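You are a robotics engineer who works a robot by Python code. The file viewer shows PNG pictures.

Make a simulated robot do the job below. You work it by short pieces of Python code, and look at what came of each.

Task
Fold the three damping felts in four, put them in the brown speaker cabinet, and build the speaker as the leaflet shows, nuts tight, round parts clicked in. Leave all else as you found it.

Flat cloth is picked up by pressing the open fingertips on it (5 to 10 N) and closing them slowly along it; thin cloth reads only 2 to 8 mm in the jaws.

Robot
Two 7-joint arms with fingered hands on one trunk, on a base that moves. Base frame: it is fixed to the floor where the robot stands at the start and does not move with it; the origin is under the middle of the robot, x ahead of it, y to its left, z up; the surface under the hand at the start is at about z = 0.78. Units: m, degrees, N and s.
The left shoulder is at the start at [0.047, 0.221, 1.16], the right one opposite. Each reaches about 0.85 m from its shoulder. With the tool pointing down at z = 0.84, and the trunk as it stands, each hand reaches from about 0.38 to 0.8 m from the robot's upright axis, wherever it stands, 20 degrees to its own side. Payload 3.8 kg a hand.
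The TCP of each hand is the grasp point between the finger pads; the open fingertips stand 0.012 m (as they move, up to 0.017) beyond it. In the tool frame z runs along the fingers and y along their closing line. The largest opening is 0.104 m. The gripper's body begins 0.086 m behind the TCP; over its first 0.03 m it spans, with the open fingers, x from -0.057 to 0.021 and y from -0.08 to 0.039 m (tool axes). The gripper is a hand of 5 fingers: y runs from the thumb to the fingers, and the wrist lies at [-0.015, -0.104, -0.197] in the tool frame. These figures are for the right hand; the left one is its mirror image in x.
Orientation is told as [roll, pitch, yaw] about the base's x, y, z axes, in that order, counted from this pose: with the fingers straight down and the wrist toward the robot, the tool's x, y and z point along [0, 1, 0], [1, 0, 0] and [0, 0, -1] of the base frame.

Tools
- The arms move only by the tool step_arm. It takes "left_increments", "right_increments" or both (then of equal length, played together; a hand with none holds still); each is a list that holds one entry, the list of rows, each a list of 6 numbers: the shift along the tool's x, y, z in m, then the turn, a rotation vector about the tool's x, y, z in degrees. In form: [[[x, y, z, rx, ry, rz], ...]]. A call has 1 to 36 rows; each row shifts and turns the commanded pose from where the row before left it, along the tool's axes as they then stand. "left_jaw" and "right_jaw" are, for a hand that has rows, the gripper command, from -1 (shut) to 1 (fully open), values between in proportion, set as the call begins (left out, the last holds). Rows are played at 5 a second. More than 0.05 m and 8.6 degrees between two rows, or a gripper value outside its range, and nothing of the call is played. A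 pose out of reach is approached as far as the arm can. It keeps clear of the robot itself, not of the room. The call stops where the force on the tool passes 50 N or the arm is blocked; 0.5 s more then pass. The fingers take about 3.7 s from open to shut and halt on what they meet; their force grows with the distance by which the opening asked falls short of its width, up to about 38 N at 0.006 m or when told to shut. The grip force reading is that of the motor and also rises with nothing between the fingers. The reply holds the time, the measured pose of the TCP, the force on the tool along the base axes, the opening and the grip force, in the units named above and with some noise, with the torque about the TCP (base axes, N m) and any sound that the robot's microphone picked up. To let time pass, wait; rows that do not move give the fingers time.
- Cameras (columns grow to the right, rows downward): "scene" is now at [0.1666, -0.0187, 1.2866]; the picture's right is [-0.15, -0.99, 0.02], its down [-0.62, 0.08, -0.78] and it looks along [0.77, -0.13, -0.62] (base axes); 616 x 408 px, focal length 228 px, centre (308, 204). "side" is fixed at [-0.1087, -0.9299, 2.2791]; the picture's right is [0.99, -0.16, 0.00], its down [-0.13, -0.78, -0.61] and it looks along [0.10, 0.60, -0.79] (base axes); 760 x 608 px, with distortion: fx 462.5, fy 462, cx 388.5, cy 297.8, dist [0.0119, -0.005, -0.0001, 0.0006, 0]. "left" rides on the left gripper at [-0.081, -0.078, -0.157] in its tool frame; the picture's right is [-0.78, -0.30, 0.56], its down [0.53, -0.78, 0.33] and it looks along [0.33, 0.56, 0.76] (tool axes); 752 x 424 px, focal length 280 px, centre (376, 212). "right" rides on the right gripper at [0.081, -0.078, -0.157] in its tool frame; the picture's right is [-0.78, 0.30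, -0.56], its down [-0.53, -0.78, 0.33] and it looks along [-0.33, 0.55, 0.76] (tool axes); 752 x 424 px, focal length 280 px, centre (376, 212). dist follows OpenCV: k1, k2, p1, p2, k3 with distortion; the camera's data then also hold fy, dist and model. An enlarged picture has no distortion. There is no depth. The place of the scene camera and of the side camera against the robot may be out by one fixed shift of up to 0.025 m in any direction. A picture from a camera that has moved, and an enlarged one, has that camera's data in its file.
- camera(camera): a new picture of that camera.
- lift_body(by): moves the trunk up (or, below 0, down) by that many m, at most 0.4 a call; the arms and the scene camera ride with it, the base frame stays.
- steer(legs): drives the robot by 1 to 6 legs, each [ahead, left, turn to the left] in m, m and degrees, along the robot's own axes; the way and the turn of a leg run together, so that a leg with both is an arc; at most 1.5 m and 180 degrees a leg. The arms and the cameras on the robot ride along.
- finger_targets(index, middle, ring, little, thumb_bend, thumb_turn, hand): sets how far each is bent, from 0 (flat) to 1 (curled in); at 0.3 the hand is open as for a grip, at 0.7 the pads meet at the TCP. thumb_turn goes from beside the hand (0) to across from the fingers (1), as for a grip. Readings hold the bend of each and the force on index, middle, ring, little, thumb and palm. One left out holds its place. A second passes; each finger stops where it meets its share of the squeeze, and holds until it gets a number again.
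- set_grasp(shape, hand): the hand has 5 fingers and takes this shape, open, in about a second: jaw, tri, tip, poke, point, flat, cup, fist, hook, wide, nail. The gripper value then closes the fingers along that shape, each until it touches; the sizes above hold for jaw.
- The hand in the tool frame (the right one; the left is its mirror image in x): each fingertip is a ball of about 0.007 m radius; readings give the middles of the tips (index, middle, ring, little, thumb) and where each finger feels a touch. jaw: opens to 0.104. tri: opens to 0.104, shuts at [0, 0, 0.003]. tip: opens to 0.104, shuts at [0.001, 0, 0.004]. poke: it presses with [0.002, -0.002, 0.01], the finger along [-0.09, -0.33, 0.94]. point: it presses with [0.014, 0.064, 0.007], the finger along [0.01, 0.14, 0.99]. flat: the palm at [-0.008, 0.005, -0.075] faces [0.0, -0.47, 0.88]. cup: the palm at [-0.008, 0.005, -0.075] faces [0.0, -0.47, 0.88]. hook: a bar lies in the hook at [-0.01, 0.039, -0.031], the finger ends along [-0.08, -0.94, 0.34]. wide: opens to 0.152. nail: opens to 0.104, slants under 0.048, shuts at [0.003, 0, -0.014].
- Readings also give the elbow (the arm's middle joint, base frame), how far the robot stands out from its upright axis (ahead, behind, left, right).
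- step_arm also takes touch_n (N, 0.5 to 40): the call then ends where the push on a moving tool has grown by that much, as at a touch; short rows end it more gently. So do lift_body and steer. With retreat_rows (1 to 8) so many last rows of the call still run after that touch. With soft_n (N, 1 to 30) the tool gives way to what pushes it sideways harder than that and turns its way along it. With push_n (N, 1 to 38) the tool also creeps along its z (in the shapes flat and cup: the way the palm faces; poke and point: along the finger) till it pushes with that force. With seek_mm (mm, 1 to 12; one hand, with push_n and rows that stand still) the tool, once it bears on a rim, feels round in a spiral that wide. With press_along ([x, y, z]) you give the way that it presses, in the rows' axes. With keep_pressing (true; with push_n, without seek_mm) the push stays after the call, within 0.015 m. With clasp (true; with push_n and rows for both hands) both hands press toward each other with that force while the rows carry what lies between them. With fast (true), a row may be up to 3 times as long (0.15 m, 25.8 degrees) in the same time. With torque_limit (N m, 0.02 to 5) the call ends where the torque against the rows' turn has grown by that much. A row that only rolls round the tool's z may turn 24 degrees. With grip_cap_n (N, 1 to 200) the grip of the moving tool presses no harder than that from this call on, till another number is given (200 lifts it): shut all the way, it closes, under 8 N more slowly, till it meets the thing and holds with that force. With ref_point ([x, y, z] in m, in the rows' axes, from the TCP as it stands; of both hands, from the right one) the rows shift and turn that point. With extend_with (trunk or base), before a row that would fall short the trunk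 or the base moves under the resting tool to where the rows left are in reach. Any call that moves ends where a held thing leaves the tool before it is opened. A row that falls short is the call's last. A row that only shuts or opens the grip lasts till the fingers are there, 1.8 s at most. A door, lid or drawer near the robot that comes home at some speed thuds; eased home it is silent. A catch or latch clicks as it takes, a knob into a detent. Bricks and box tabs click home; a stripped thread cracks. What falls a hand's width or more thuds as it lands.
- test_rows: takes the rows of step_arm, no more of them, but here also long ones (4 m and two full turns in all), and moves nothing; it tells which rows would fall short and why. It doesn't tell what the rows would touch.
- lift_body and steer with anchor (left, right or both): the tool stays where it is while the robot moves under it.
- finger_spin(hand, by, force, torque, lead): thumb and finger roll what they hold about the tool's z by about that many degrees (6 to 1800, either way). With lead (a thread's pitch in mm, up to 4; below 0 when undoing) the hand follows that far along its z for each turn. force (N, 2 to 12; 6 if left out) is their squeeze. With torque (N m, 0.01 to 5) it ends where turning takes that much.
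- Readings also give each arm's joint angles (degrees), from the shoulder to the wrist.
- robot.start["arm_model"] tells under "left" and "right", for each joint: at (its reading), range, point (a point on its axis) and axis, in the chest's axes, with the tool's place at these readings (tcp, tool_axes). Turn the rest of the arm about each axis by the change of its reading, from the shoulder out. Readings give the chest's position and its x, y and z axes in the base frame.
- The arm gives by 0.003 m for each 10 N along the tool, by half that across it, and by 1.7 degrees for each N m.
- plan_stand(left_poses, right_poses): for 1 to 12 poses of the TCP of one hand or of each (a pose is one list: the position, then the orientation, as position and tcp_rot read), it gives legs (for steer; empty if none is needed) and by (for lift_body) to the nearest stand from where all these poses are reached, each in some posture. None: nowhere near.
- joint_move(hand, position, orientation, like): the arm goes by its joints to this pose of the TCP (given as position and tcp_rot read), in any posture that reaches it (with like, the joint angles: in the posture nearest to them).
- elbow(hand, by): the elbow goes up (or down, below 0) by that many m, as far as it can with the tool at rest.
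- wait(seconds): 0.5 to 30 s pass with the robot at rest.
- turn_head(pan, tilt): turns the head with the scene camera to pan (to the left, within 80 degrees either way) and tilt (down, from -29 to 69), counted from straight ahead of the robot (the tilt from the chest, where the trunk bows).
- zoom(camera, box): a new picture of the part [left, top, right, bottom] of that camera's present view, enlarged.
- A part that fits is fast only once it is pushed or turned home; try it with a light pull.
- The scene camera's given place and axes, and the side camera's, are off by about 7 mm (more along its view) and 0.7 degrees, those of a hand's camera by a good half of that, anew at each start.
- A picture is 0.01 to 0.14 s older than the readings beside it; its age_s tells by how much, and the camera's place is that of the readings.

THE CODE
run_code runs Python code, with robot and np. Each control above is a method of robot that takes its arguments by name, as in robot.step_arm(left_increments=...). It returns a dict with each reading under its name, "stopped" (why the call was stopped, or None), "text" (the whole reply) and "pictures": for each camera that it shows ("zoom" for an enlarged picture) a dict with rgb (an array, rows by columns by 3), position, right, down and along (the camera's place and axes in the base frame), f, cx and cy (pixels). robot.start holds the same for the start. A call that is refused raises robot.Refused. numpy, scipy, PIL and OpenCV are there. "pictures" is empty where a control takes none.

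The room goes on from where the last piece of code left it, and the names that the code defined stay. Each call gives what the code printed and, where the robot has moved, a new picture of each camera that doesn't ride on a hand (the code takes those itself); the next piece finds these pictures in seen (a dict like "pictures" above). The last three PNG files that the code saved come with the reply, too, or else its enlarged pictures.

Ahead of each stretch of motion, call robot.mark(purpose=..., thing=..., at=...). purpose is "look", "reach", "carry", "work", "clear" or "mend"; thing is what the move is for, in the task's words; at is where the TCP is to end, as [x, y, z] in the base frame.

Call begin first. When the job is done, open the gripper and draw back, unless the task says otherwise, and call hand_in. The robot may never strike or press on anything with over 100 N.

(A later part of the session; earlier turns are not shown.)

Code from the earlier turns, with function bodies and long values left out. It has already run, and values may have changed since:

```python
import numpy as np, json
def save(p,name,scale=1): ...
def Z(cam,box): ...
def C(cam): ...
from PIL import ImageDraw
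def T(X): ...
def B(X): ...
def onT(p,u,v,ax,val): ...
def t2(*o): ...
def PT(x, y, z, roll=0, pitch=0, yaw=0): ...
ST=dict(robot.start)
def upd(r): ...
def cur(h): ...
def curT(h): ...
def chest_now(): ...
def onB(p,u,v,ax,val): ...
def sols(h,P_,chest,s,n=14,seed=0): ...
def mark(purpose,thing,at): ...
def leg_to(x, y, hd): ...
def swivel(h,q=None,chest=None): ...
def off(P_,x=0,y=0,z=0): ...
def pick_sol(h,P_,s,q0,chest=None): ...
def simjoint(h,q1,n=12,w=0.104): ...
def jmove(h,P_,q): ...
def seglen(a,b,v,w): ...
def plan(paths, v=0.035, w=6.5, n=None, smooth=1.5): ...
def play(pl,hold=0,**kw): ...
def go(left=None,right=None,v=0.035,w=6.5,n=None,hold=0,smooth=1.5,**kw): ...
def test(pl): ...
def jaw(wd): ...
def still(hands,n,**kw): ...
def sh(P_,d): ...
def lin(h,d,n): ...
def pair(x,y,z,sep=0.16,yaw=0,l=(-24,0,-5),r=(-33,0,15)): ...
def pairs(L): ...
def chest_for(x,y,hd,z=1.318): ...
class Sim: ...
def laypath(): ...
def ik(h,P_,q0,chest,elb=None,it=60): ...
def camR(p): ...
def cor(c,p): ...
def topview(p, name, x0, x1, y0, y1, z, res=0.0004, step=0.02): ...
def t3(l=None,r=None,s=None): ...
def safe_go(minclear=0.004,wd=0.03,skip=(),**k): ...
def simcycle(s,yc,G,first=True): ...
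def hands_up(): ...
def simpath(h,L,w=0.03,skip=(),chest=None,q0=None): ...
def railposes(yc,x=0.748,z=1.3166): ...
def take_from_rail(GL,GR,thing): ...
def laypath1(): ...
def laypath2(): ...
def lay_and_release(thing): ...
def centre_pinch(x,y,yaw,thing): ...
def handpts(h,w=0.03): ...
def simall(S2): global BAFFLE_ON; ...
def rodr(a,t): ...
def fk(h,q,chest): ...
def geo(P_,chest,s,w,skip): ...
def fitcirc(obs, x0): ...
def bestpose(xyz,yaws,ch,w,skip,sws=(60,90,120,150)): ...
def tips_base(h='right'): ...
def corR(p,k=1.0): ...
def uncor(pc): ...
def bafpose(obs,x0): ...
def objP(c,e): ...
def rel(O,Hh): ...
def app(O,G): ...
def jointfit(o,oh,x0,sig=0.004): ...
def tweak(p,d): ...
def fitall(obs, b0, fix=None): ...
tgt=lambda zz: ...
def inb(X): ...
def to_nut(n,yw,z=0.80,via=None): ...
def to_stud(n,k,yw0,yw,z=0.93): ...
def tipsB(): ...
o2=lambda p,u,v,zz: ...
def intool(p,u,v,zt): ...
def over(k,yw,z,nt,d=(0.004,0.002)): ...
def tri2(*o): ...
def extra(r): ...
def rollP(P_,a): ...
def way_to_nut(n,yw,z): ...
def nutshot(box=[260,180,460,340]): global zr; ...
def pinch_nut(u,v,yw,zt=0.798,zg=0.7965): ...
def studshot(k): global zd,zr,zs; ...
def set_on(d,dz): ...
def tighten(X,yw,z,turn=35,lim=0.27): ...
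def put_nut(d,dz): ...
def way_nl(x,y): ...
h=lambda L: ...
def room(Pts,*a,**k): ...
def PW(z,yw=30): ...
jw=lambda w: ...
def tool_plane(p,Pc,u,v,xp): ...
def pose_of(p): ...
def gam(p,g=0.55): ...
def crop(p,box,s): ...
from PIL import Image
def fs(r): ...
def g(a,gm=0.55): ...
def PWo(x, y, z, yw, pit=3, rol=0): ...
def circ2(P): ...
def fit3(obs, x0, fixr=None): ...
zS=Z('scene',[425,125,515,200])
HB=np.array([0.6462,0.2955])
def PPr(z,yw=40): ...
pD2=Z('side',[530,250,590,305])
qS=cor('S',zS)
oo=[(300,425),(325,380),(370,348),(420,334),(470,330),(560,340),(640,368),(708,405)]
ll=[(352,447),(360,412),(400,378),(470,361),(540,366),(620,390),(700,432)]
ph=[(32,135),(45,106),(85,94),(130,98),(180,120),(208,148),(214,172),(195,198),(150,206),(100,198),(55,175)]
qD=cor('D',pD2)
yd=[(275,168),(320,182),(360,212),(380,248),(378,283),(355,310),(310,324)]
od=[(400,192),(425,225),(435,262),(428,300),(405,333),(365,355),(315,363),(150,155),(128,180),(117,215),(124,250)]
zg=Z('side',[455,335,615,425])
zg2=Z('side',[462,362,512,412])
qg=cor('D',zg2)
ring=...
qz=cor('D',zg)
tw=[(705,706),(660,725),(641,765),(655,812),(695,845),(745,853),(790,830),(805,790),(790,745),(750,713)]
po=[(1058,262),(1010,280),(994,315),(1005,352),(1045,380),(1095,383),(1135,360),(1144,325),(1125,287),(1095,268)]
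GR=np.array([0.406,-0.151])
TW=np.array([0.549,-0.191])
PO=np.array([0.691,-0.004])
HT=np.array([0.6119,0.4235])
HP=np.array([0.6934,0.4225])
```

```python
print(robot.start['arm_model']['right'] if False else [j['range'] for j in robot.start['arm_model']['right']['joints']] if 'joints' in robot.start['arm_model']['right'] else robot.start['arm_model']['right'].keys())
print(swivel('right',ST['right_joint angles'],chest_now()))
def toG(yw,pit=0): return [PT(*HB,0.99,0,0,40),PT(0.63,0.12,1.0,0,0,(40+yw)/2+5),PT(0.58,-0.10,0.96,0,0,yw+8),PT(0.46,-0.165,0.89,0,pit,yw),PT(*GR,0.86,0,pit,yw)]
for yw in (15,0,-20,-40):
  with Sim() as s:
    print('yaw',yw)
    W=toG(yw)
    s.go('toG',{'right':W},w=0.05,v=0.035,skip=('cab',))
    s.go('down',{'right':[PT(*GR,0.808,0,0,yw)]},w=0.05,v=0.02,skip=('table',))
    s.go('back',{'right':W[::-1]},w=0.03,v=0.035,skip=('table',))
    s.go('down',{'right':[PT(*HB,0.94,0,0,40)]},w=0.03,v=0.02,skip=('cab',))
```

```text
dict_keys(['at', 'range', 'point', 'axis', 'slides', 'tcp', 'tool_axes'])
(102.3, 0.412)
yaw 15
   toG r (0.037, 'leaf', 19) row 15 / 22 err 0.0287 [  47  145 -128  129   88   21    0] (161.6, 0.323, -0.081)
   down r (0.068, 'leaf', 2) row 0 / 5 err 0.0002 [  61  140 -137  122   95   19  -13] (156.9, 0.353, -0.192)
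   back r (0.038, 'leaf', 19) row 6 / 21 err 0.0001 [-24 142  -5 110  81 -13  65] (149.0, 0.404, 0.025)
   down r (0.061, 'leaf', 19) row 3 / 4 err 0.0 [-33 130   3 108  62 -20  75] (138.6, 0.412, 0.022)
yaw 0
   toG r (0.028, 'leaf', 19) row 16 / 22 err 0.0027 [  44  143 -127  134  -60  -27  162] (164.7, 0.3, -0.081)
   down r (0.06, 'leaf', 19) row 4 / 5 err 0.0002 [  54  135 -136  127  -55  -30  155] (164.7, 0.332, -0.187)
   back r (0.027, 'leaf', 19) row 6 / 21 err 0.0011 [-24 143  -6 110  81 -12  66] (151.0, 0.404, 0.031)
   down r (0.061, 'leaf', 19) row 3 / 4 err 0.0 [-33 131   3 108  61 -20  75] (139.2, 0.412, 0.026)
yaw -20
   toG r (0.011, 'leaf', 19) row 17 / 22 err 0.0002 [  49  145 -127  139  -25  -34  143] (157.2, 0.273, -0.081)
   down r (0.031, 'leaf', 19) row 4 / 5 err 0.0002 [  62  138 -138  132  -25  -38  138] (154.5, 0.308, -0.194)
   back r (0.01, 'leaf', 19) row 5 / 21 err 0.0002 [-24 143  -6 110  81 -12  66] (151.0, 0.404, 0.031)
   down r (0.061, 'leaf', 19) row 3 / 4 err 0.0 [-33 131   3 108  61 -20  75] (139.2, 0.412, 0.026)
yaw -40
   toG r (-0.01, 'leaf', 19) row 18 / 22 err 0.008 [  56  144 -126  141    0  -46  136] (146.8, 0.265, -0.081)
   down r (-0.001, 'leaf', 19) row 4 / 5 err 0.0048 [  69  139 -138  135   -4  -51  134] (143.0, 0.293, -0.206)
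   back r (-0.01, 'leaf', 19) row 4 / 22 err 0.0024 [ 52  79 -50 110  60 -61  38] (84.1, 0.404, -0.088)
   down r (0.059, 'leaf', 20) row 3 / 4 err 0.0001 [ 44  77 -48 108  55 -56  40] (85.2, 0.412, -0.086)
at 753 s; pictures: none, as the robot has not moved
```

```python
print(robot.start['arm_model']['right']['range'])
for st in [(0.02,0.16,35),(0.02,0.13,35),(0.015,0.15,30)]:
 for yw in (15,-10):
  with Sim() as s:
    print(st,'yaw',yw)
    s.go('up',{'right':[PT(*HB,0.99,0,0,40)]},w=0.08,skip=('cab',))
    s.stand(*st)
    W=toG(yw)[1:]
    s.go('toG',{'right':W},w=0.05,v=0.035,skip=('cab',))
    s.go('down',{'right':[PT(*GR,0.808,0,0,yw)]},w=0.05,v=0.02,skip=('table',))
    s.go('back',{'right':toG(yw)[::-1]},w=0.03,v=0.035,skip=('table',))
    s.go('down',{'right':[PT(*HB,0.94,0,0,40)]},w=0.03,v=0.02,skip=('cab',))
```

```text
[[-66.0, 170.0], [-23.0, 147.0], [-147.0, 147.0], [2.0, 144.0], [-164.0, 164.0], [-115.0, 115.0], [-172.0, 172.0]]
(0.02, 0.16, 35) yaw 15
   up r (0.054, 'leaf', 19) row 0 / 4 err 0.0 [ 109   81 -112  110   65  -53   43] (95.4, 0.404, -0.08)
stand 0.02 0.16 35 [([0.22, 0.51, 0.81, -0.64, -23.63, 13.45], (0.061, 'table', 0)), ([0.65, 0.15, 0.99, -0.36, 0.63, 30.29], (0.085, 'cab', 0))]
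   toG r (0.037, 'leaf', 19) row 9 / 16 err 0.0001 [  68  144 -122  136    7  -11   73] (131.3, 0.287, -0.203)
   down r (0.068, 'leaf', 2) row 0 / 5 err 0.0001 [  84  143 -135  129   16  -14   54] (122.8, 0.32, -0.278)
   back r (0.038, 'leaf', 19) row 6 / 21 err 0.0002 [-44 143  25  96  89 -25  53] (137.8, 0.459, -0.022)
   down r (0.061, 'leaf', 19) row 3 / 4 err 0.0002 [-52 143  26  94  77 -22  63] (137.2, 0.466, -0.013)
(0.02, 0.16, 35) yaw -10
   up r (0.054, 'leaf', 19) row 0 / 4 err 0.0 [ 109   81 -112  110   65  -53   43] (95.4, 0.404, -0.08)
stand 0.02 0.16 35 [([0.22, 0.51, 0.81, -0.64, -23.63, 13.45], (0.061, 'table', 0)), ([0.65, 0.15, 0.99, -0.36, 0.63, 30.29], (0.085, 'cab', 0))]
   toG r (0.019, 'leaf', 19) row 10 / 16 err 0.009 [  75  144 -126  141    5  -33   91] (123.7, 0.265, -0.198)
   down r (0.046, 'leaf', 19) row 4 / 5 err 0.0059 [  88  143 -140  136   -1  -37   87] (117.1, 0.291, -0.283)
   back r (0.02, 'leaf', 19) row 5 / 21 err 0.0023 [ 78  57 -75  96  60 -62  38] (82.3, 0.459, -0.088)
   down r (0.053, 'leaf', 20) row 3 / 4 err 0.0001 [ 73  56 -75  94  55 -57  39] (83.0, 0.466, -0.086)
(0.02, 0.13, 35) yaw 15
   up r (0.054, 'leaf', 19) row 0 / 4 err 0.0 [ 109   81 -112  110   65  -53   43] (95.4, 0.404, -0.08)
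stand 0.02 0.13 35 [([0.22, 0.48, 0.81, -0.64, -23.63, 13.45], (0.061, 'table', 0)), ([0.65, 0.12, 0.99, -0.36, 0.63, 30.29], (0.097, 'cab', 0))]
   toG r (0.038, 'leaf', 19) row 8 / 15 err 0.0001 [  74  144 -125  140   15  -18   62] (124.0, 0.268, -0.229)
   down r (0.068, 'leaf', 2) row 0 / 5 err 0.0001 [  90  145 -138  133   16  -20   51] (115.7, 0.303, -0.312)
   back r (0.037, 'leaf', 20) row 20 / 21 err 0.0001 [ 69  49 -61  92  53 -68  35] (71.8, 0.474, -0.085)
   down r (0.025, 'leaf', 20) row 3 / 4 err 0.0001 [ 65  48 -64  90  50 -62  36] (73.3, 0.481, -0.085)
(0.02, 0.13, 35) yaw -10
   up r (0.054, 'leaf', 19) row 0 / 4 err 0.0 [ 109   81 -112  110   65  -53   43] (95.4, 0.404, -0.08)
stand 0.02 0.13 35 [([0.22, 0.48, 0.81, -0.64, -23.63, 13.45], (0.061, 'table', 0)), ([0.65, 0.12, 0.99, -0.36, 0.63, 30.29], (0.097, 'cab', 0))]
   toG r (0.019, 'leaf', 19) row 10 / 16 err 0.0235 [  84  144 -131  141   10  -37   82] (113.9, 0.265, -0.224)
   down r (0.046, 'leaf', 19) row 4 / 5 err 0.0203 [  95  145 -144  138   -1  -43   83] (108.2, 0.278, -0.313)
   back r (0.02, 'leaf', 19) row 5 / 21 err 0.0168 [ 93  52 -94  92  65 -56  43] (92.8, 0.474, -0.09)
   down r (0.061, 'leaf', 19) row 3 / 4 err 0.0001 [ 86  51 -93  90  59 -52  45] (92.2, 0.481, -0.087)
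(0.015, 0.15, 30) yaw 15
   up r (0.054, 'leaf', 19) row 0 / 4 err 0.0 [ 109   81 -112  110   65  -53   43] (95.4, 0.404, -0.08)
stand 0.015 0.15 30 [([0.25, 0.48, 0.81, -0.64, -23.63, 8.45], (0.051, 'table', 0)), ([0.64, 0.08, 0.99, -0.36, 0.63, 25.29], (0.094, 'leaf', 19))]
   toG r (0.037, 'leaf', 19) row 9 / 16 err 0.0002 [  87  144 -125  137   43  -24   29] (108.9, 0.282, -0.23)
   down r (0.068, 'leaf', 2) row 0 / 5 err 0.0001 [  99  145 -138  130   37  -25   26] (103.3, 0.316, -0.297)
   back r (0.038, 'leaf', 19) row 6 / 21 err 0.0002 [ 93  47 -94  88  67 -54  39] (92.5, 0.488, -0.082)
   down r (0.061, 'leaf', 19) row 3 / 4 err 0.0001 [ 87  46 -93  86  62 -50  41] (92.0, 0.494, -0.079)
(0.015, 0.15, 30) yaw -10
   up r (0.054, 'leaf', 19) row 0 / 4 err 0.0 [ 109   81 -112  110   65  -53   43] (95.4, 0.404, -0.08)
stand 0.015 0.15 30 [([0.25, 0.48, 0.81, -0.64, -23.63, 8.45], (0.051, 'table', 0)), ([0.64, 0.08, 0.99, -0.36, 0.63, 25.29], (0.094, 'leaf', 19))]
   toG r (0.019, 'leaf', 19) row 10 / 16 err 0.0104 [  94  144 -131  141   19  -43   67] (101.2, 0.265, -0.224)
   down r (0.046, 'leaf', 19) row 4 / 5 err 0.0073 [ 103  145 -144  136    8  -43   69] (97.3, 0.29, -0.295)
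   back r (0.02, 'leaf', 19) row 5 / 21 err 0.0026 [  98   47 -101   88   70  -51   41] (97.6, 0.488, -0.081)
   down r (0.061, 'leaf', 19) row 3 / 4 err 0.0001 [ 91  46 -99  86  64 -48  42] (96.5, 0.494, -0.076)
at 753 s; pictures: none, as the robot has not moved
```

```python
def toG(yw): return [PT(*HB,0.99,0,0,40),PT(0.64,0.12,1.0,0,0,40),PT(0.60,-0.10,0.95,0,0,(40+yw)/2),PT(0.47,-0.165,0.89,0,0,yw),PT(*GR,0.86,0,0,yw)]
for st in [(0.02,0.16,35,1.229),(0.0,0.15,30,1.229),(-0.02,0.15,28,1.229),(-0.03,0.14,25,1.229)]:
 for yw in (25,45):
  with Sim() as s:
    print(st,'yaw',yw)
    s.go('up',{'right':[PT(*HB,0.99,0,0,40)]},w=0.08,skip=('cab',))
    s.stand(*st)
    W=toG(yw)[2:]
    s.go('toG',{'right':W},w=0.05,v=0.035,skip=('cab',))
    s.go('down',{'right':[PT(*GR,0.808,0,0,yw)]},w=0.05,v=0.02,skip=('table',))
    s.go('back',{'right':toG(yw)[::-1]},w=0.03,v=0.035,skip=('table',))
    s.go('down',{'right':[PT(*HB,0.94,0,0,40)]},w=0.03,v=0.02,skip=('cab',))
```

```text
(0.02, 0.16, 35, 1.229) yaw 25
   up r (0.054, 'leaf', 19) row 0 / 4 err 0.0 [ 109   81 -112  110   65  -53   43] (95.4, 0.404, -0.08)
stand 0.02 0.16 35 [([0.22, 0.51, 0.81, -0.61, -23.7, 13.44], (0.063, 'table', 0)), ([0.65, 0.15, 0.99, -0.35, 0.56, 30.29], (0.088, 'cab', 0))]
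   toG r (0.034, 'leaf', 19) row 8 / 16 err 0.0001 [  69  144 -122  133   63   -5    9] (130.1, 0.303, -0.202)
   down r (0.064, 'leaf', 2) row 0 / 5 err 0.0002 [  86  144 -134  126   59  -10    3] (120.8, 0.334, -0.28)
   back r (0.033, 'leaf', 19) row 7 / 22 err 0.0001 [ 80  57 -78  96  60 -61  39] (83.8, 0.46, -0.088)
   down r (0.058, 'leaf', 20) row 3 / 4 err 0.0001 [ 74  56 -78  94  56 -56  40] (84.4, 0.467, -0.085)
(0.02, 0.16, 35, 1.229) yaw 45
   up r (0.054, 'leaf', 19) row 0 / 4 err 0.0 [ 109   81 -112  110   65  -53   43] (95.4, 0.404, -0.08)
stand 0.02 0.16 35 [([0.22, 0.51, 0.81, -0.61, -23.7, 13.44], (0.063, 'table', 0)), ([0.65, 0.15, 0.99, -0.35, 0.56, 30.29], (0.088, 'cab', 0))]
   toG r (0.044, 'leaf', 19) row 7 / 16 err 0.0002 [  76  144 -121  126  125  -21  -69] (122.8, 0.334, -0.202)
   down r (0.056, 'leaf', 1) row 0 / 5 err 0.0001 [  88  142 -132  120  116  -20  -67] (119.4, 0.363, -0.284)
   back r (0.045, 'leaf', 19) row 8 / 22 err 0.0 [ 82  57 -80  96  61 -60  39] (85.2, 0.46, -0.088)
   down r (0.061, 'leaf', 19) row 3 / 4 err 0.0001 [ 76  56 -80  94  56 -55  41] (85.5, 0.467, -0.085)
(0.0, 0.15, 30, 1.229) yaw 25
   up r (0.054, 'leaf', 19) row 0 / 4 err 0.0 [ 109   81 -112  110   65  -53   43] (95.4, 0.404, -0.08)
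stand 0.0 0.15 30 [([0.23, 0.48, 0.81, -0.61, -23.7, 8.44], (0.059, 'table', 0)), ([0.63, 0.08, 0.99, -0.35, 0.56, 25.29], (0.088, 'leaf', 14))]
   toG r (0.035, 'leaf', 19) row 6 / 14 err 0.0001 [  95  144 -125  132   66  -28   -3] (101.9, 0.307, -0.242)
   down r (0.064, 'leaf', 2) row 0 / 5 err 0.0001 [ 104  144 -137  126   60  -26   -4] (98.6, 0.338, -0.297)
   back r (0.033, 'leaf', 19) row 7 / 22 err 0.0001 [ 102   45 -107   84   74  -48   39] (101.9, 0.501, -0.071)
   down r (0.061, 'leaf', 19) row 3 / 4 err 0.0001 [  94   44 -104   82   68  -45   40] (100.5, 0.507, -0.067)
(0.0, 0.15, 30, 1.229) yaw 45
   up r (0.054, 'leaf', 19) row 0 / 4 err 0.0 [ 109   81 -112  110   65  -53   43] (95.4, 0.404, -0.08)
stand 0.0 0.15 30 [([0.23, 0.48, 0.81, -0.61, -23.7, 8.44], (0.059, 'table', 0)), ([0.63, 0.08, 0.99, -0.35, 0.56, 25.29], (0.088, 'leaf', 14))]
   toG r (0.044, 'leaf', 19) row 5 / 14 err 0.0 [ 102  144 -124  126   93  -39  -44] (95.7, 0.338, -0.242)
   down r (0.056, 'leaf', 1) row 0 / 5 err 0.0002 [ 109  143 -134  119   89  -36  -47] (94.9, 0.367, -0.296)
   back r (0.045, 'leaf', 19) row 8 / 22 err 0.0 [ 103   44 -108   84   75  -47   39] (102.9, 0.501, -0.071)
   down r (0.061, 'leaf', 19) row 3 / 4 err 0.0001 [  95   44 -106   82   69  -44   41] (101.5, 0.507, -0.066)
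(-0.02, 0.15, 28, 1.229) yaw 25
   up r (0.054, 'leaf', 19) row 0 / 4 err 0.0 [ 109   81 -112  110   65  -53   43] (95.4, 0.404, -0.08)
stand -0.02 0.15 28 [([0.22, 0.47, 0.81, -0.61, -23.7, 6.44], (0.063, 'table', 0)), ([0.6, 0.06, 0.99, -0.35, 0.56, 23.29], (0.065, 'leaf', 14))]
   toG r (0.035, 'leaf', 19) row 5 / 13 err 0.0 [ 105  142 -127  129   65  -36   -4] (92.3, 0.32, -0.253)
   down r (0.064, 'leaf', 2) row 0 / 5 err 0.0001 [ 112  141 -138  123   60  -32   -5] (91.0, 0.35, -0.298)
   back r (0.033, 'leaf', 19) row 7 / 22 err 0.0 [ 106   37 -115   76   84  -42   33] (109.7, 0.526, -0.053)
   down r (0.061, 'leaf', 19) row 3 / 4 err 0.0001 [  99   37 -113   74   78  -39   35] (107.9, 0.532, -0.048)
(-0.02, 0.15, 28, 1.229) yaw 45
   up r (0.054, 'leaf', 19) row 0 / 4 err 0.0 [ 109   81 -112  110   65  -53   43] (95.4, 0.404, -0.08)
stand -0.02 0.15 28 [([0.22, 0.47, 0.81, -0.61, -23.7, 6.44], (0.063, 'table', 0)), ([0.6, 0.06, 0.99, -0.35, 0.56, 23.29], (0.065, 'leaf', 14))]
   toG r (0.044, 'leaf', 19) row 4 / 13 err 0.0001 [ 108  139 -126  122   90  -42  -40] (91.3, 0.352, -0.253)
   down r (0.056, 'leaf', 1) row 0 / 5 err 0.0001 [ 114  138 -136  116   87  -38  -44] (91.3, 0.379, -0.302)
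   back r (0.045, 'leaf', 19) row 8 / 22 err 0.0 [ 107   37 -116   76   84  -42   33] (110.4, 0.526, -0.052)
   down r (0.061, 'leaf', 19) row 3 / 4 err 0.0001 [ 100   37 -113   74   78  -39   35] (108.5, 0.532, -0.047)
(-0.03, 0.14, 25, 1.229) yaw 25
   up r (0.054, 'leaf', 19) row 0 / 4 err 0.0 [ 109   81 -112  110   65  -53   43] (95.4, 0.404, -0.08)
stand -0.03 0.14 25 [([0.23, 0.45, 0.81, -0.61, -23.7, 3.44], (0.06, 'table', 0)), ([0.59, 0.02, 0.99, -0.35, 0.56, 20.29], (0.049, 'leaf', 14))]
   toG r (0.035, 'leaf', 19) row 4 / 12 err 0.0001 [ 105  132 -128  129   61  -34    6] (94.2, 0.324, -0.278)
   down r (0.064, 'leaf', 2) row 0 / 5 err 0.0001 [ 113  131 -141  122   54  -30    6] (93.9, 0.354, -0.326)
   back r (0.033, 'leaf', 19) row 7 / 22 err 0.0 [ 102   30 -110   66   86  -43   28] (107.4, 0.551, -0.044)
   down r (0.061, 'leaf', 19) row 3 / 4 err 0.0001 [  95   29 -108   64   81  -41   29] (104.8, 0.557, -0.039)
(-0.03, 0.14, 25, 1.229) yaw 45
   up r (0.054, 'leaf', 19) row 0 / 4 err 0.0 [ 109   81 -112  110   65  -53   43] (95.4, 0.404, -0.08)
stand -0.03 0.14 25 [([0.23, 0.45, 0.81, -0.61, -23.7, 3.44], (0.06, 'table', 0)), ([0.59, 0.02, 0.99, -0.35, 0.56, 20.29], (0.049, 'leaf', 14))]
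   toG r (0.044, 'leaf', 19) row 3 / 12 err 0.0001 [ 106  129 -127  122   89  -38  -34] (94.5, 0.356, -0.279)
   down r (0.056, 'leaf', 1) row 0 / 5 err 0.0001 [ 113  127 -139  115   87  -33  -37] (96.1, 0.383, -0.33)
   back r (0.045, 'leaf', 19) row 8 / 22 err 0.0 [ 104   29 -114   66   89  -42   28] (110.4, 0.551, -0.042)
   down r (0.061, 'leaf', 19) row 3 / 4 err 0.0001 [  97   28 -112   64   84  -39   29] (108.3, 0.557, -0.037)
at 753 s; pictures: none, as the robot has not moved
```

```python
D=cor('D',C('side'))
for nm,u,v,z in(('bin lid centre',322,303,0.38),('bin lid centre',322,303,0.3),('bin foot near',330,358,0.0),('bench leg',266,410,0.0),('bench corner',237,347,0.78),('base rear wheel',345,415,0.05),('base r wheel',435,408,0.05),('base',392,365,0.25)):
    print(nm,np.round(onT(D,u,v,2,z),3))
zz=Z('side',[280,260,470,440]);save(zz,'d.png')
print(leg_to(-0.03,0.14,25))
with Sim() as s:
    s.go('up',{'right':[PT(*HB,0.99,0,0,40)]},w=0.08,skip=('cab',))
    for t in (0.25,0.5,0.75,1): s.stand(*(np.array([0.024,0.207,44.6])*(1-t)+t*np.array([-0.03,0.14,25])),1.229)
```

```text
bin lid centre [-0.337  0.476  0.38 ]
bin lid centre [-0.357  0.535  0.3  ]
bin foot near [-0.32   0.377  0.   ]
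bench leg [-0.602  0.041  0.   ]
bench corner [-0.52  -0.054  0.78 ]
base rear wheel [-0.18   0.025  0.05 ]
base r wheel [0.272 0.101 0.05 ]
base [0.043 0.218 0.25 ]
[-0.0826686001417167, -0.024035336950147354, -19.637340310997672]
   up r (0.054, 'leaf', 19) row 0 / 4 err 0.0 [ 109   81 -112  110   65  -53   43] (95.4, 0.404, -0.08)
stand 0.010500000000000002 0.19025 39.7 [([0.18, 0.56, 0.81, -0.61, -23.7, 18.14], (0.05, 'wallL', 9)), ([0.64, 0.23, 0.99, -0.35, 0.56, 34.99], (0.081, 'cab', 12))]
stand -0.002999999999999999 0.1735 34.8 [([0.2, 0.52, 0.81, -0.61, -23.7, 13.24], (0.077, 'table', 0)), ([0.63, 0.16, 0.99, -0.35, 0.56, 30.09], (0.086, 'cab', 0))]
stand -0.0165 0.15675 29.9 [([0.21, 0.49, 0.81, -0.61, -23.7, 8.34], (0.067, 'table', 0)), ([0.61, 0.09, 0.99, -0.35, 0.56, 25.19], (0.072, 'leaf', 14))]
stand -0.03 0.14 25.0 [([0.23, 0.45, 0.81, -0.61, -23.7, 3.44], (0.06, 'table', 0)), ([0.59, 0.02, 0.99, -0.35, 0.56, 20.29], (0.049, 'leaf', 14))]
at 753 s; pictures: d.png
```

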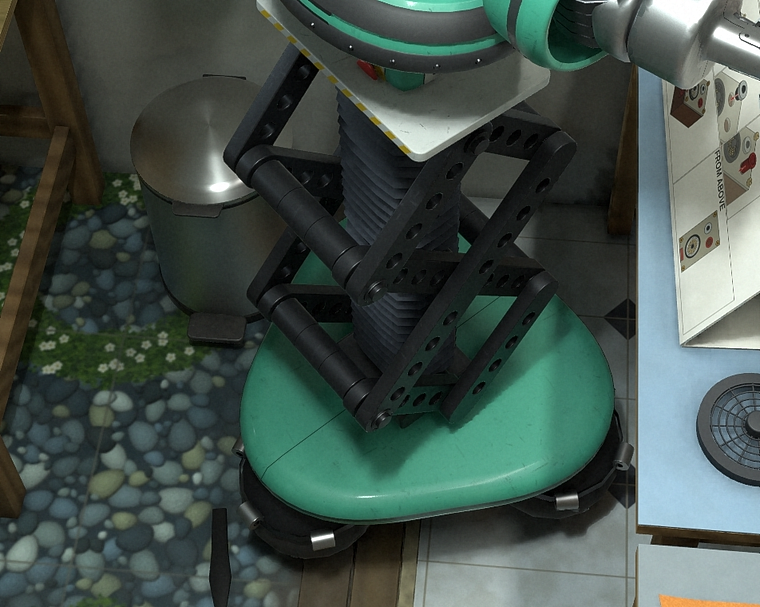

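```python
P=PT(*HB,0.99,0,0,40)
mark('clear','woofer',P[0])
r=go(right=[sh(cur('right'),[0,0,0.012]),P],v=0.025);assert not r['stopped'];extra(r)
pD3=Z('side',[530,250,590,305]);pR3=C('right')
mark('reach','grille',B([0.59,0.02,0.99]))
r=upd(robot.steer(legs=[leg_to(-0.03,0.14,25)]));print(r['stopped'],ST['robot x, y, heading'],T(list(ST['robot x, y, heading'][:2])+[0]),curT('right'),curT('left'))
r=upd(robot.turn_head(pan=-35,tilt=48))
pS=C('scene');save(pS,'s.png',2);save(pR3,'r.png',2)
print(swivel('right',ST['right_joint angles'],chest_now()),ST['chest position'])
```

```text
["right joints allow a turn about the tool's z of: [160.0, -170.0]", 'stops so far: 3']
None [0.0008, 0.1422, 11.3] [-0.0332  0.1383  0.    ] [ 0.5863  0.0172  0.9694  0.3     1.4    20.8373] [  0.2284   0.4442   0.8133   0.2    -24.1      3.3373]
(98.6, 0.418) [-0.0156, 0.1288, 1.2262]
at 759 s; pictures: scene, side, s.png, r.png
```

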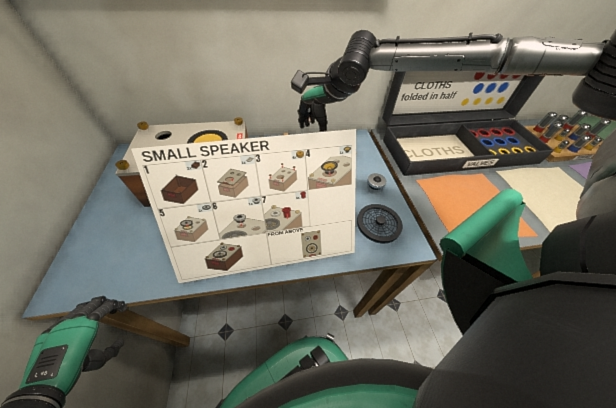

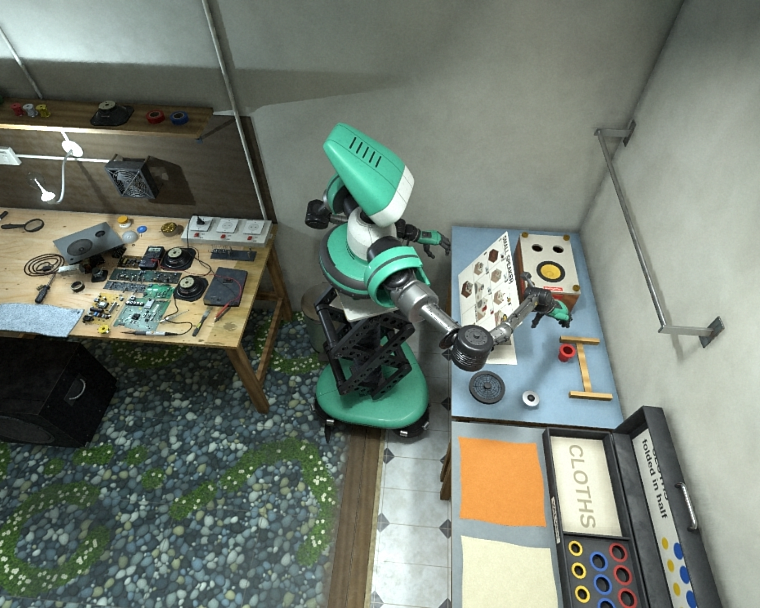

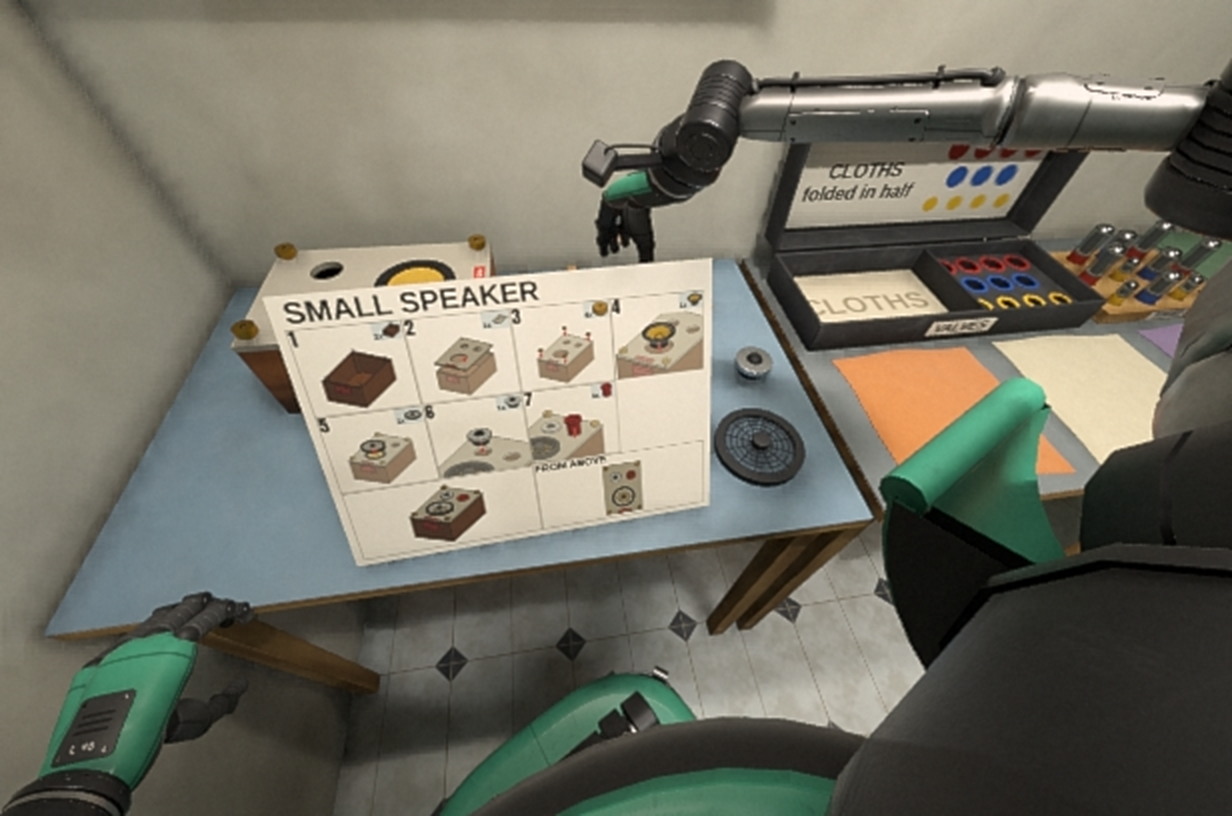

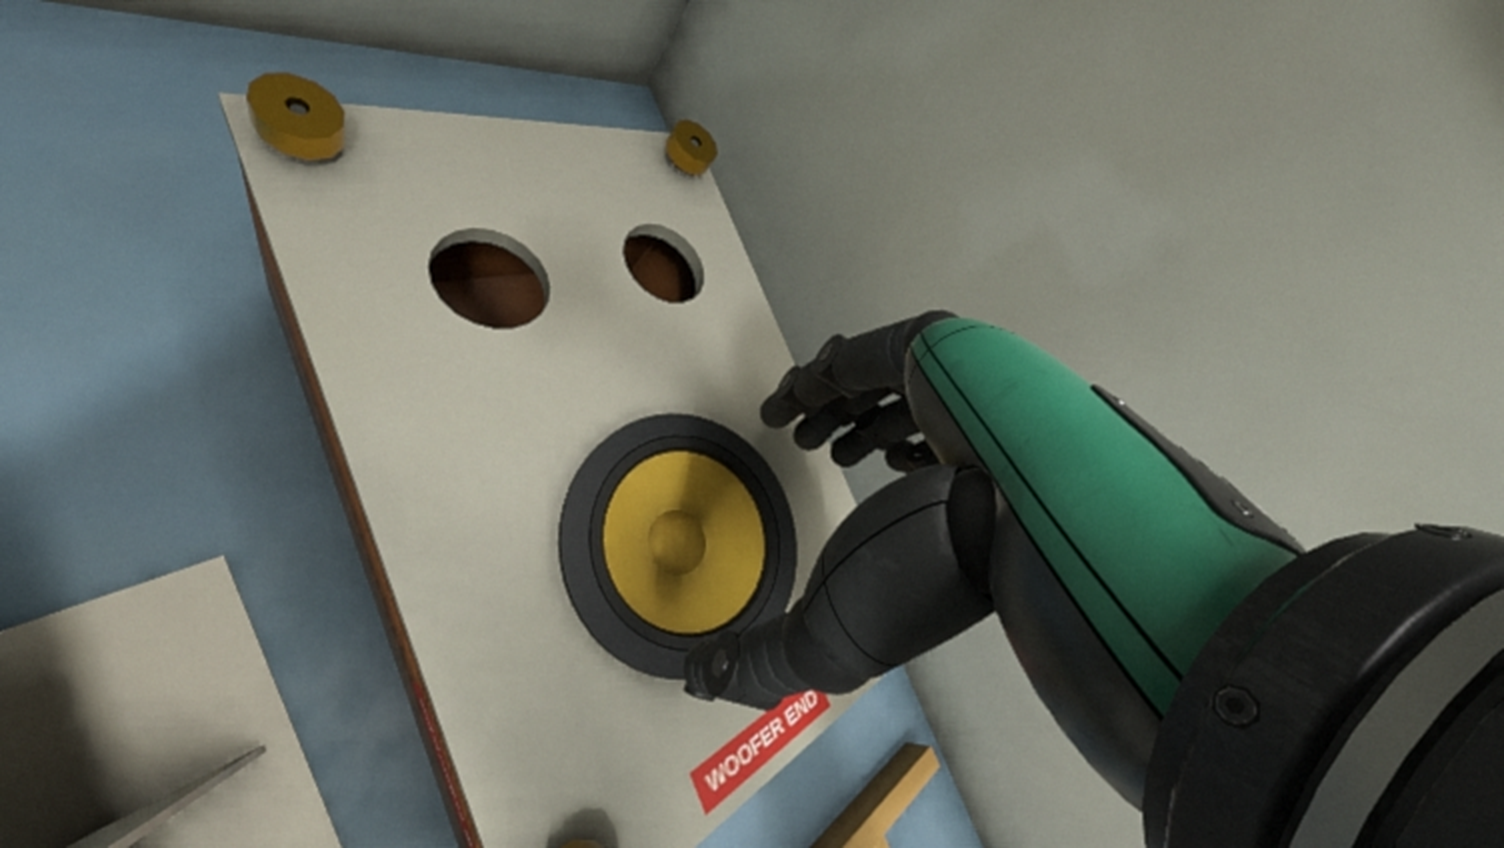

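```python
zl=Z('scene',[155,185,360,285]);save(zl,'a.png',2)
zs=Z('scene',[345,168,420,248]);Image.fromarray(g(zs,0.6)).resize((1232,816),Image.LANCZOS).save('b.png')
zc=Z('side',[510,225,590,315]);Image.fromarray(g(zc,0.7)).resize((1520,1216),Image.LANCZOS).save('d.png')
```

```text
at 759 s; pictures: a.png, b.png, d.png
```

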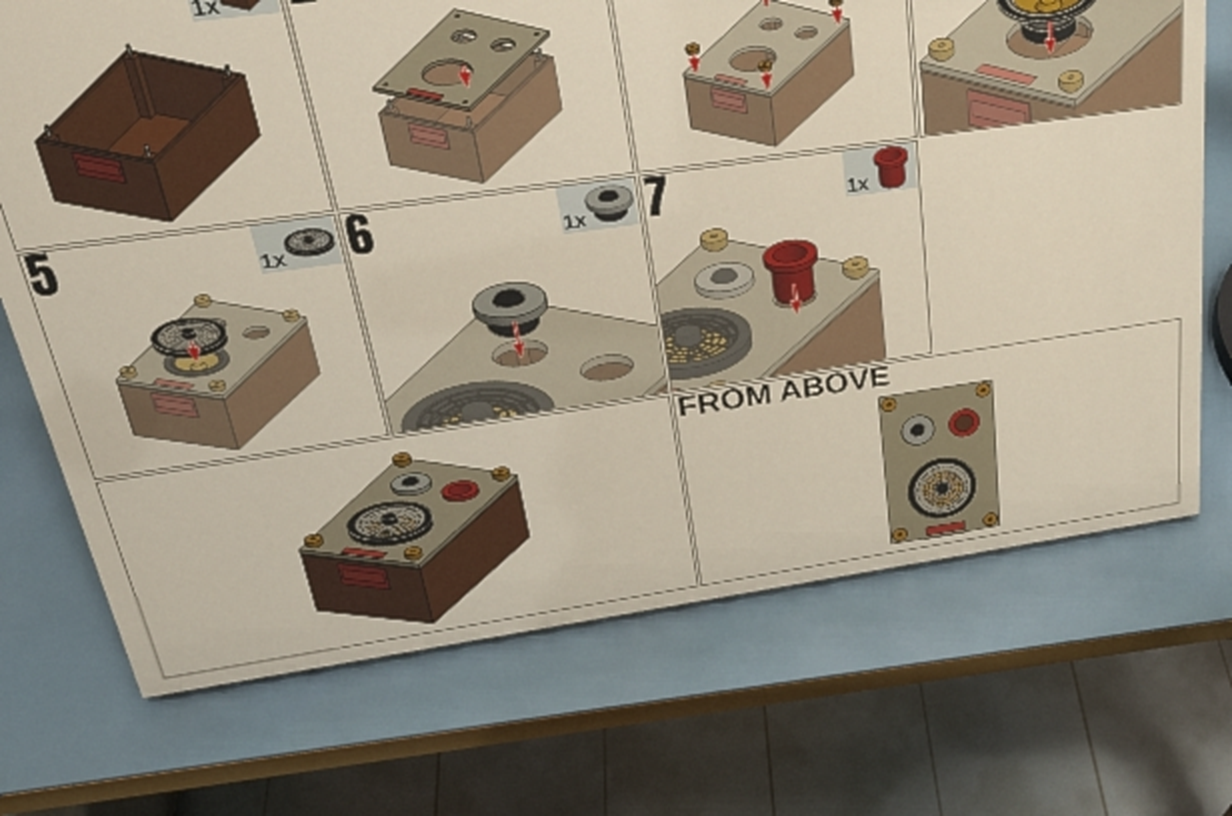

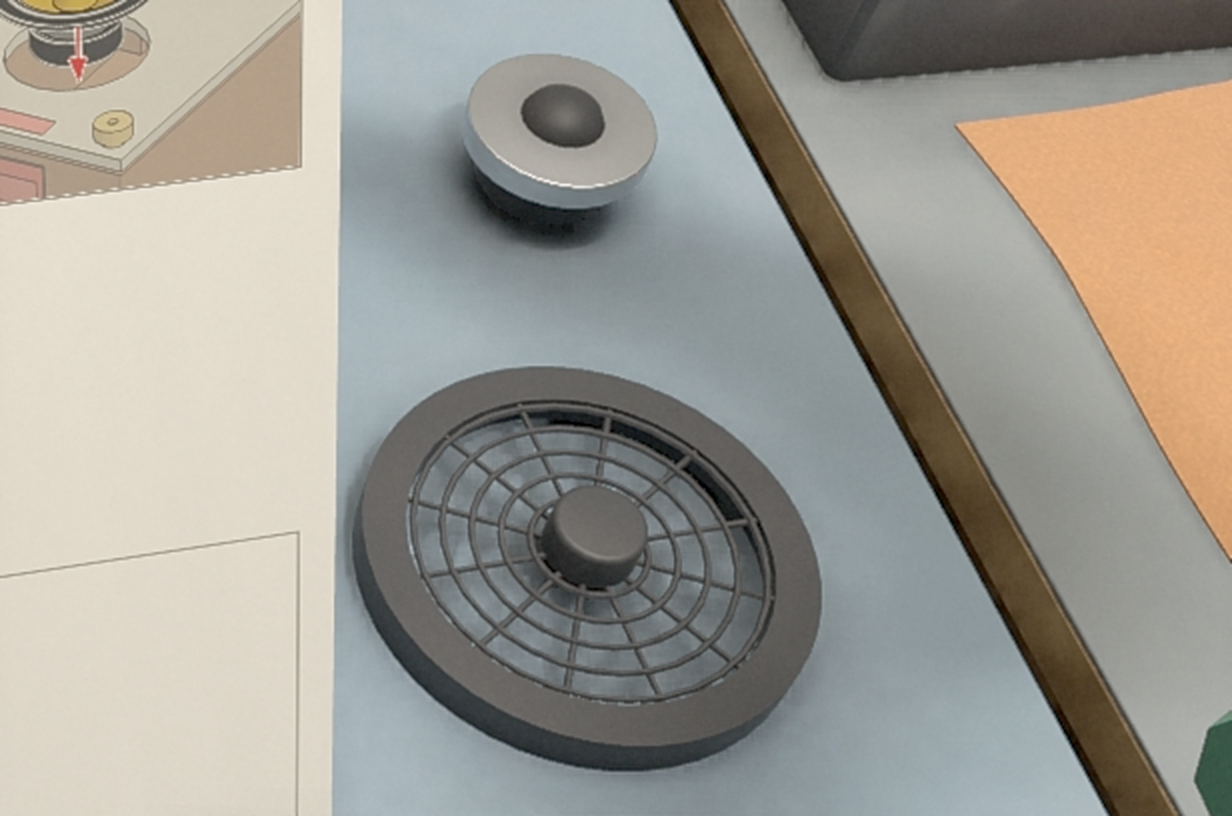

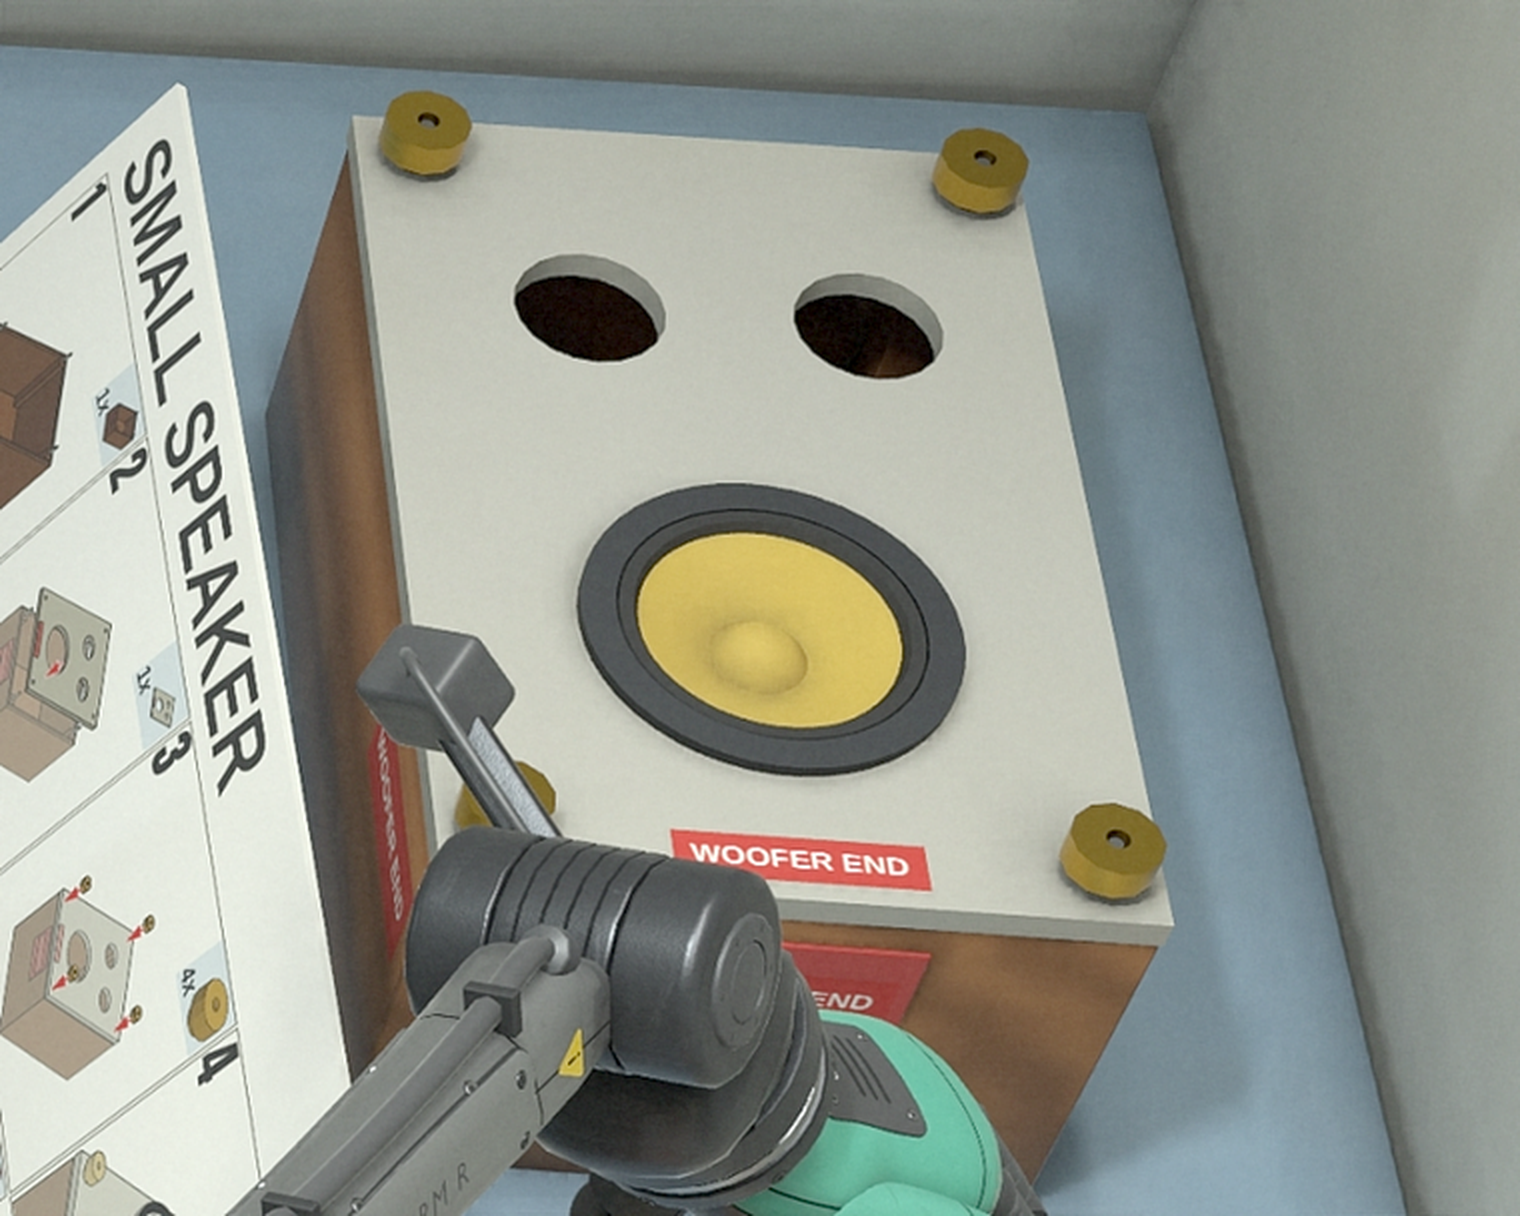

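```python
qc=cor('D',zc)
h1=[(514,298),(525,270),(570,254),(620,264),(655,290),(665,320),(648,350),(600,361),(550,348),(522,322)]
h2=[(794,318),(808,288),(855,274),(905,284),(935,310),(943,340),(925,368),(880,378),(830,365),(802,342)]
a1=circ2([o2(qc,u,v,0.9225) for u,v in h1]);a2=circ2([o2(qc,u,v,0.9225) for u,v in h2]);print(a1,a2)
print('big hole expected',(a1[:2]+a2[:2])/2+np.array([0.6465,0.2963])-(HT+HP)/2)
ln=[(617,600),(635,550),(680,518),(740,509),(810,520),(870,552),(912,597),(929,645),(918,693),(875,729),(805,741),(735,728),(675,694),(633,648)]
for z in (0.9255,0.9265,0.9285): print(z,circ2([o2(qc,u,v,z) for u,v in ln]))
qs=cor('S',zs)
ringS=[(540,366),(450,383),(390,430),(362,500),(375,575),(430,655),(520,720),(630,746),(730,732),(800,675),(822,595),(798,510),(730,435),(640,384)]
print(fit3([(qs,ringS,0),(qg,[(2*u,2*v) for u,v in ring],0)],[0.403,-0.15,0.797,0,0,0.062]))
print('knob top',t2((qs,600,524),(qg,776,558)))
print('knob base',t2((qs,592,549),(qg,768,604)))
twS=[(545,54),(495,68),(468,105),(478,148),(520,180),(580,189),(635,172),(657,135),(643,95),(600,63)]
print(fit3([(qs,twS,0),(qz,tw,0)],[0.545,-0.19,0.816,0,0,0.028]))
print('knob r',circ2([o2(qs,u,v,0.808) for u,v in[(590,486),(560,498),(551,522),(565,548),(605,561),(640,549),(647,524),(630,497)]]))
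print('ring inner',circ2([o2(qs,u,v,0.798) for u,v in[(550,399),(460,420),(408,500),(420,575),(485,650),(580,697),(680,698),(750,660),(776,595),(758,520),(690,450)]]))
```

```text
[0.6071 0.4146 0.0221 0.0002] [0.6884 0.4137 0.0217 0.0004]
big hole expected [0.6416 0.2875]
0.9255 [0.644  0.2903 0.0433 0.0005]
0.9265 [0.6436 0.2893 0.0433 0.0005]
0.9285 [0.6429 0.2875 0.0432 0.0005]
(array([ 0.4011, -0.1524,  0.8002, -0.0168, -0.016 ,  0.0615]), 0.00114)
knob top (array([ 0.4019, -0.1527,  0.8096]), array([0.0013, 0.0013]))
knob base (array([ 0.4022, -0.1539,  0.7975]), array([0.0018, 0.0018]))
(array([ 0.5442, -0.1916,  0.8132, -0.02  ,  0.04  ,  0.0288]), 0.00132)
knob r [ 0.4017 -0.1536  0.0128  0.0006]
ring inner [ 0.4015 -0.1539  0.0495  0.0007]
at 759 s; pictures: none, as the robot has not moved
```

```python
ims=[]
for k in ('pd','zd','z1','z2','zn','zn2','zp','za','za2'):
    im=Image.fromarray(globals()[k]['rgb'].astype(np.uint8)).resize((456,365));ImageDraw.Draw(im).text((5,5),k,fill=(255,0,0));ims.append(np.array(im))
Image.fromarray(np.vstack([np.hstack(ims[i:i+3]) for i in(0,3,6)])).save('a.png')
```

```text
at 759 s; pictures: a.png
```

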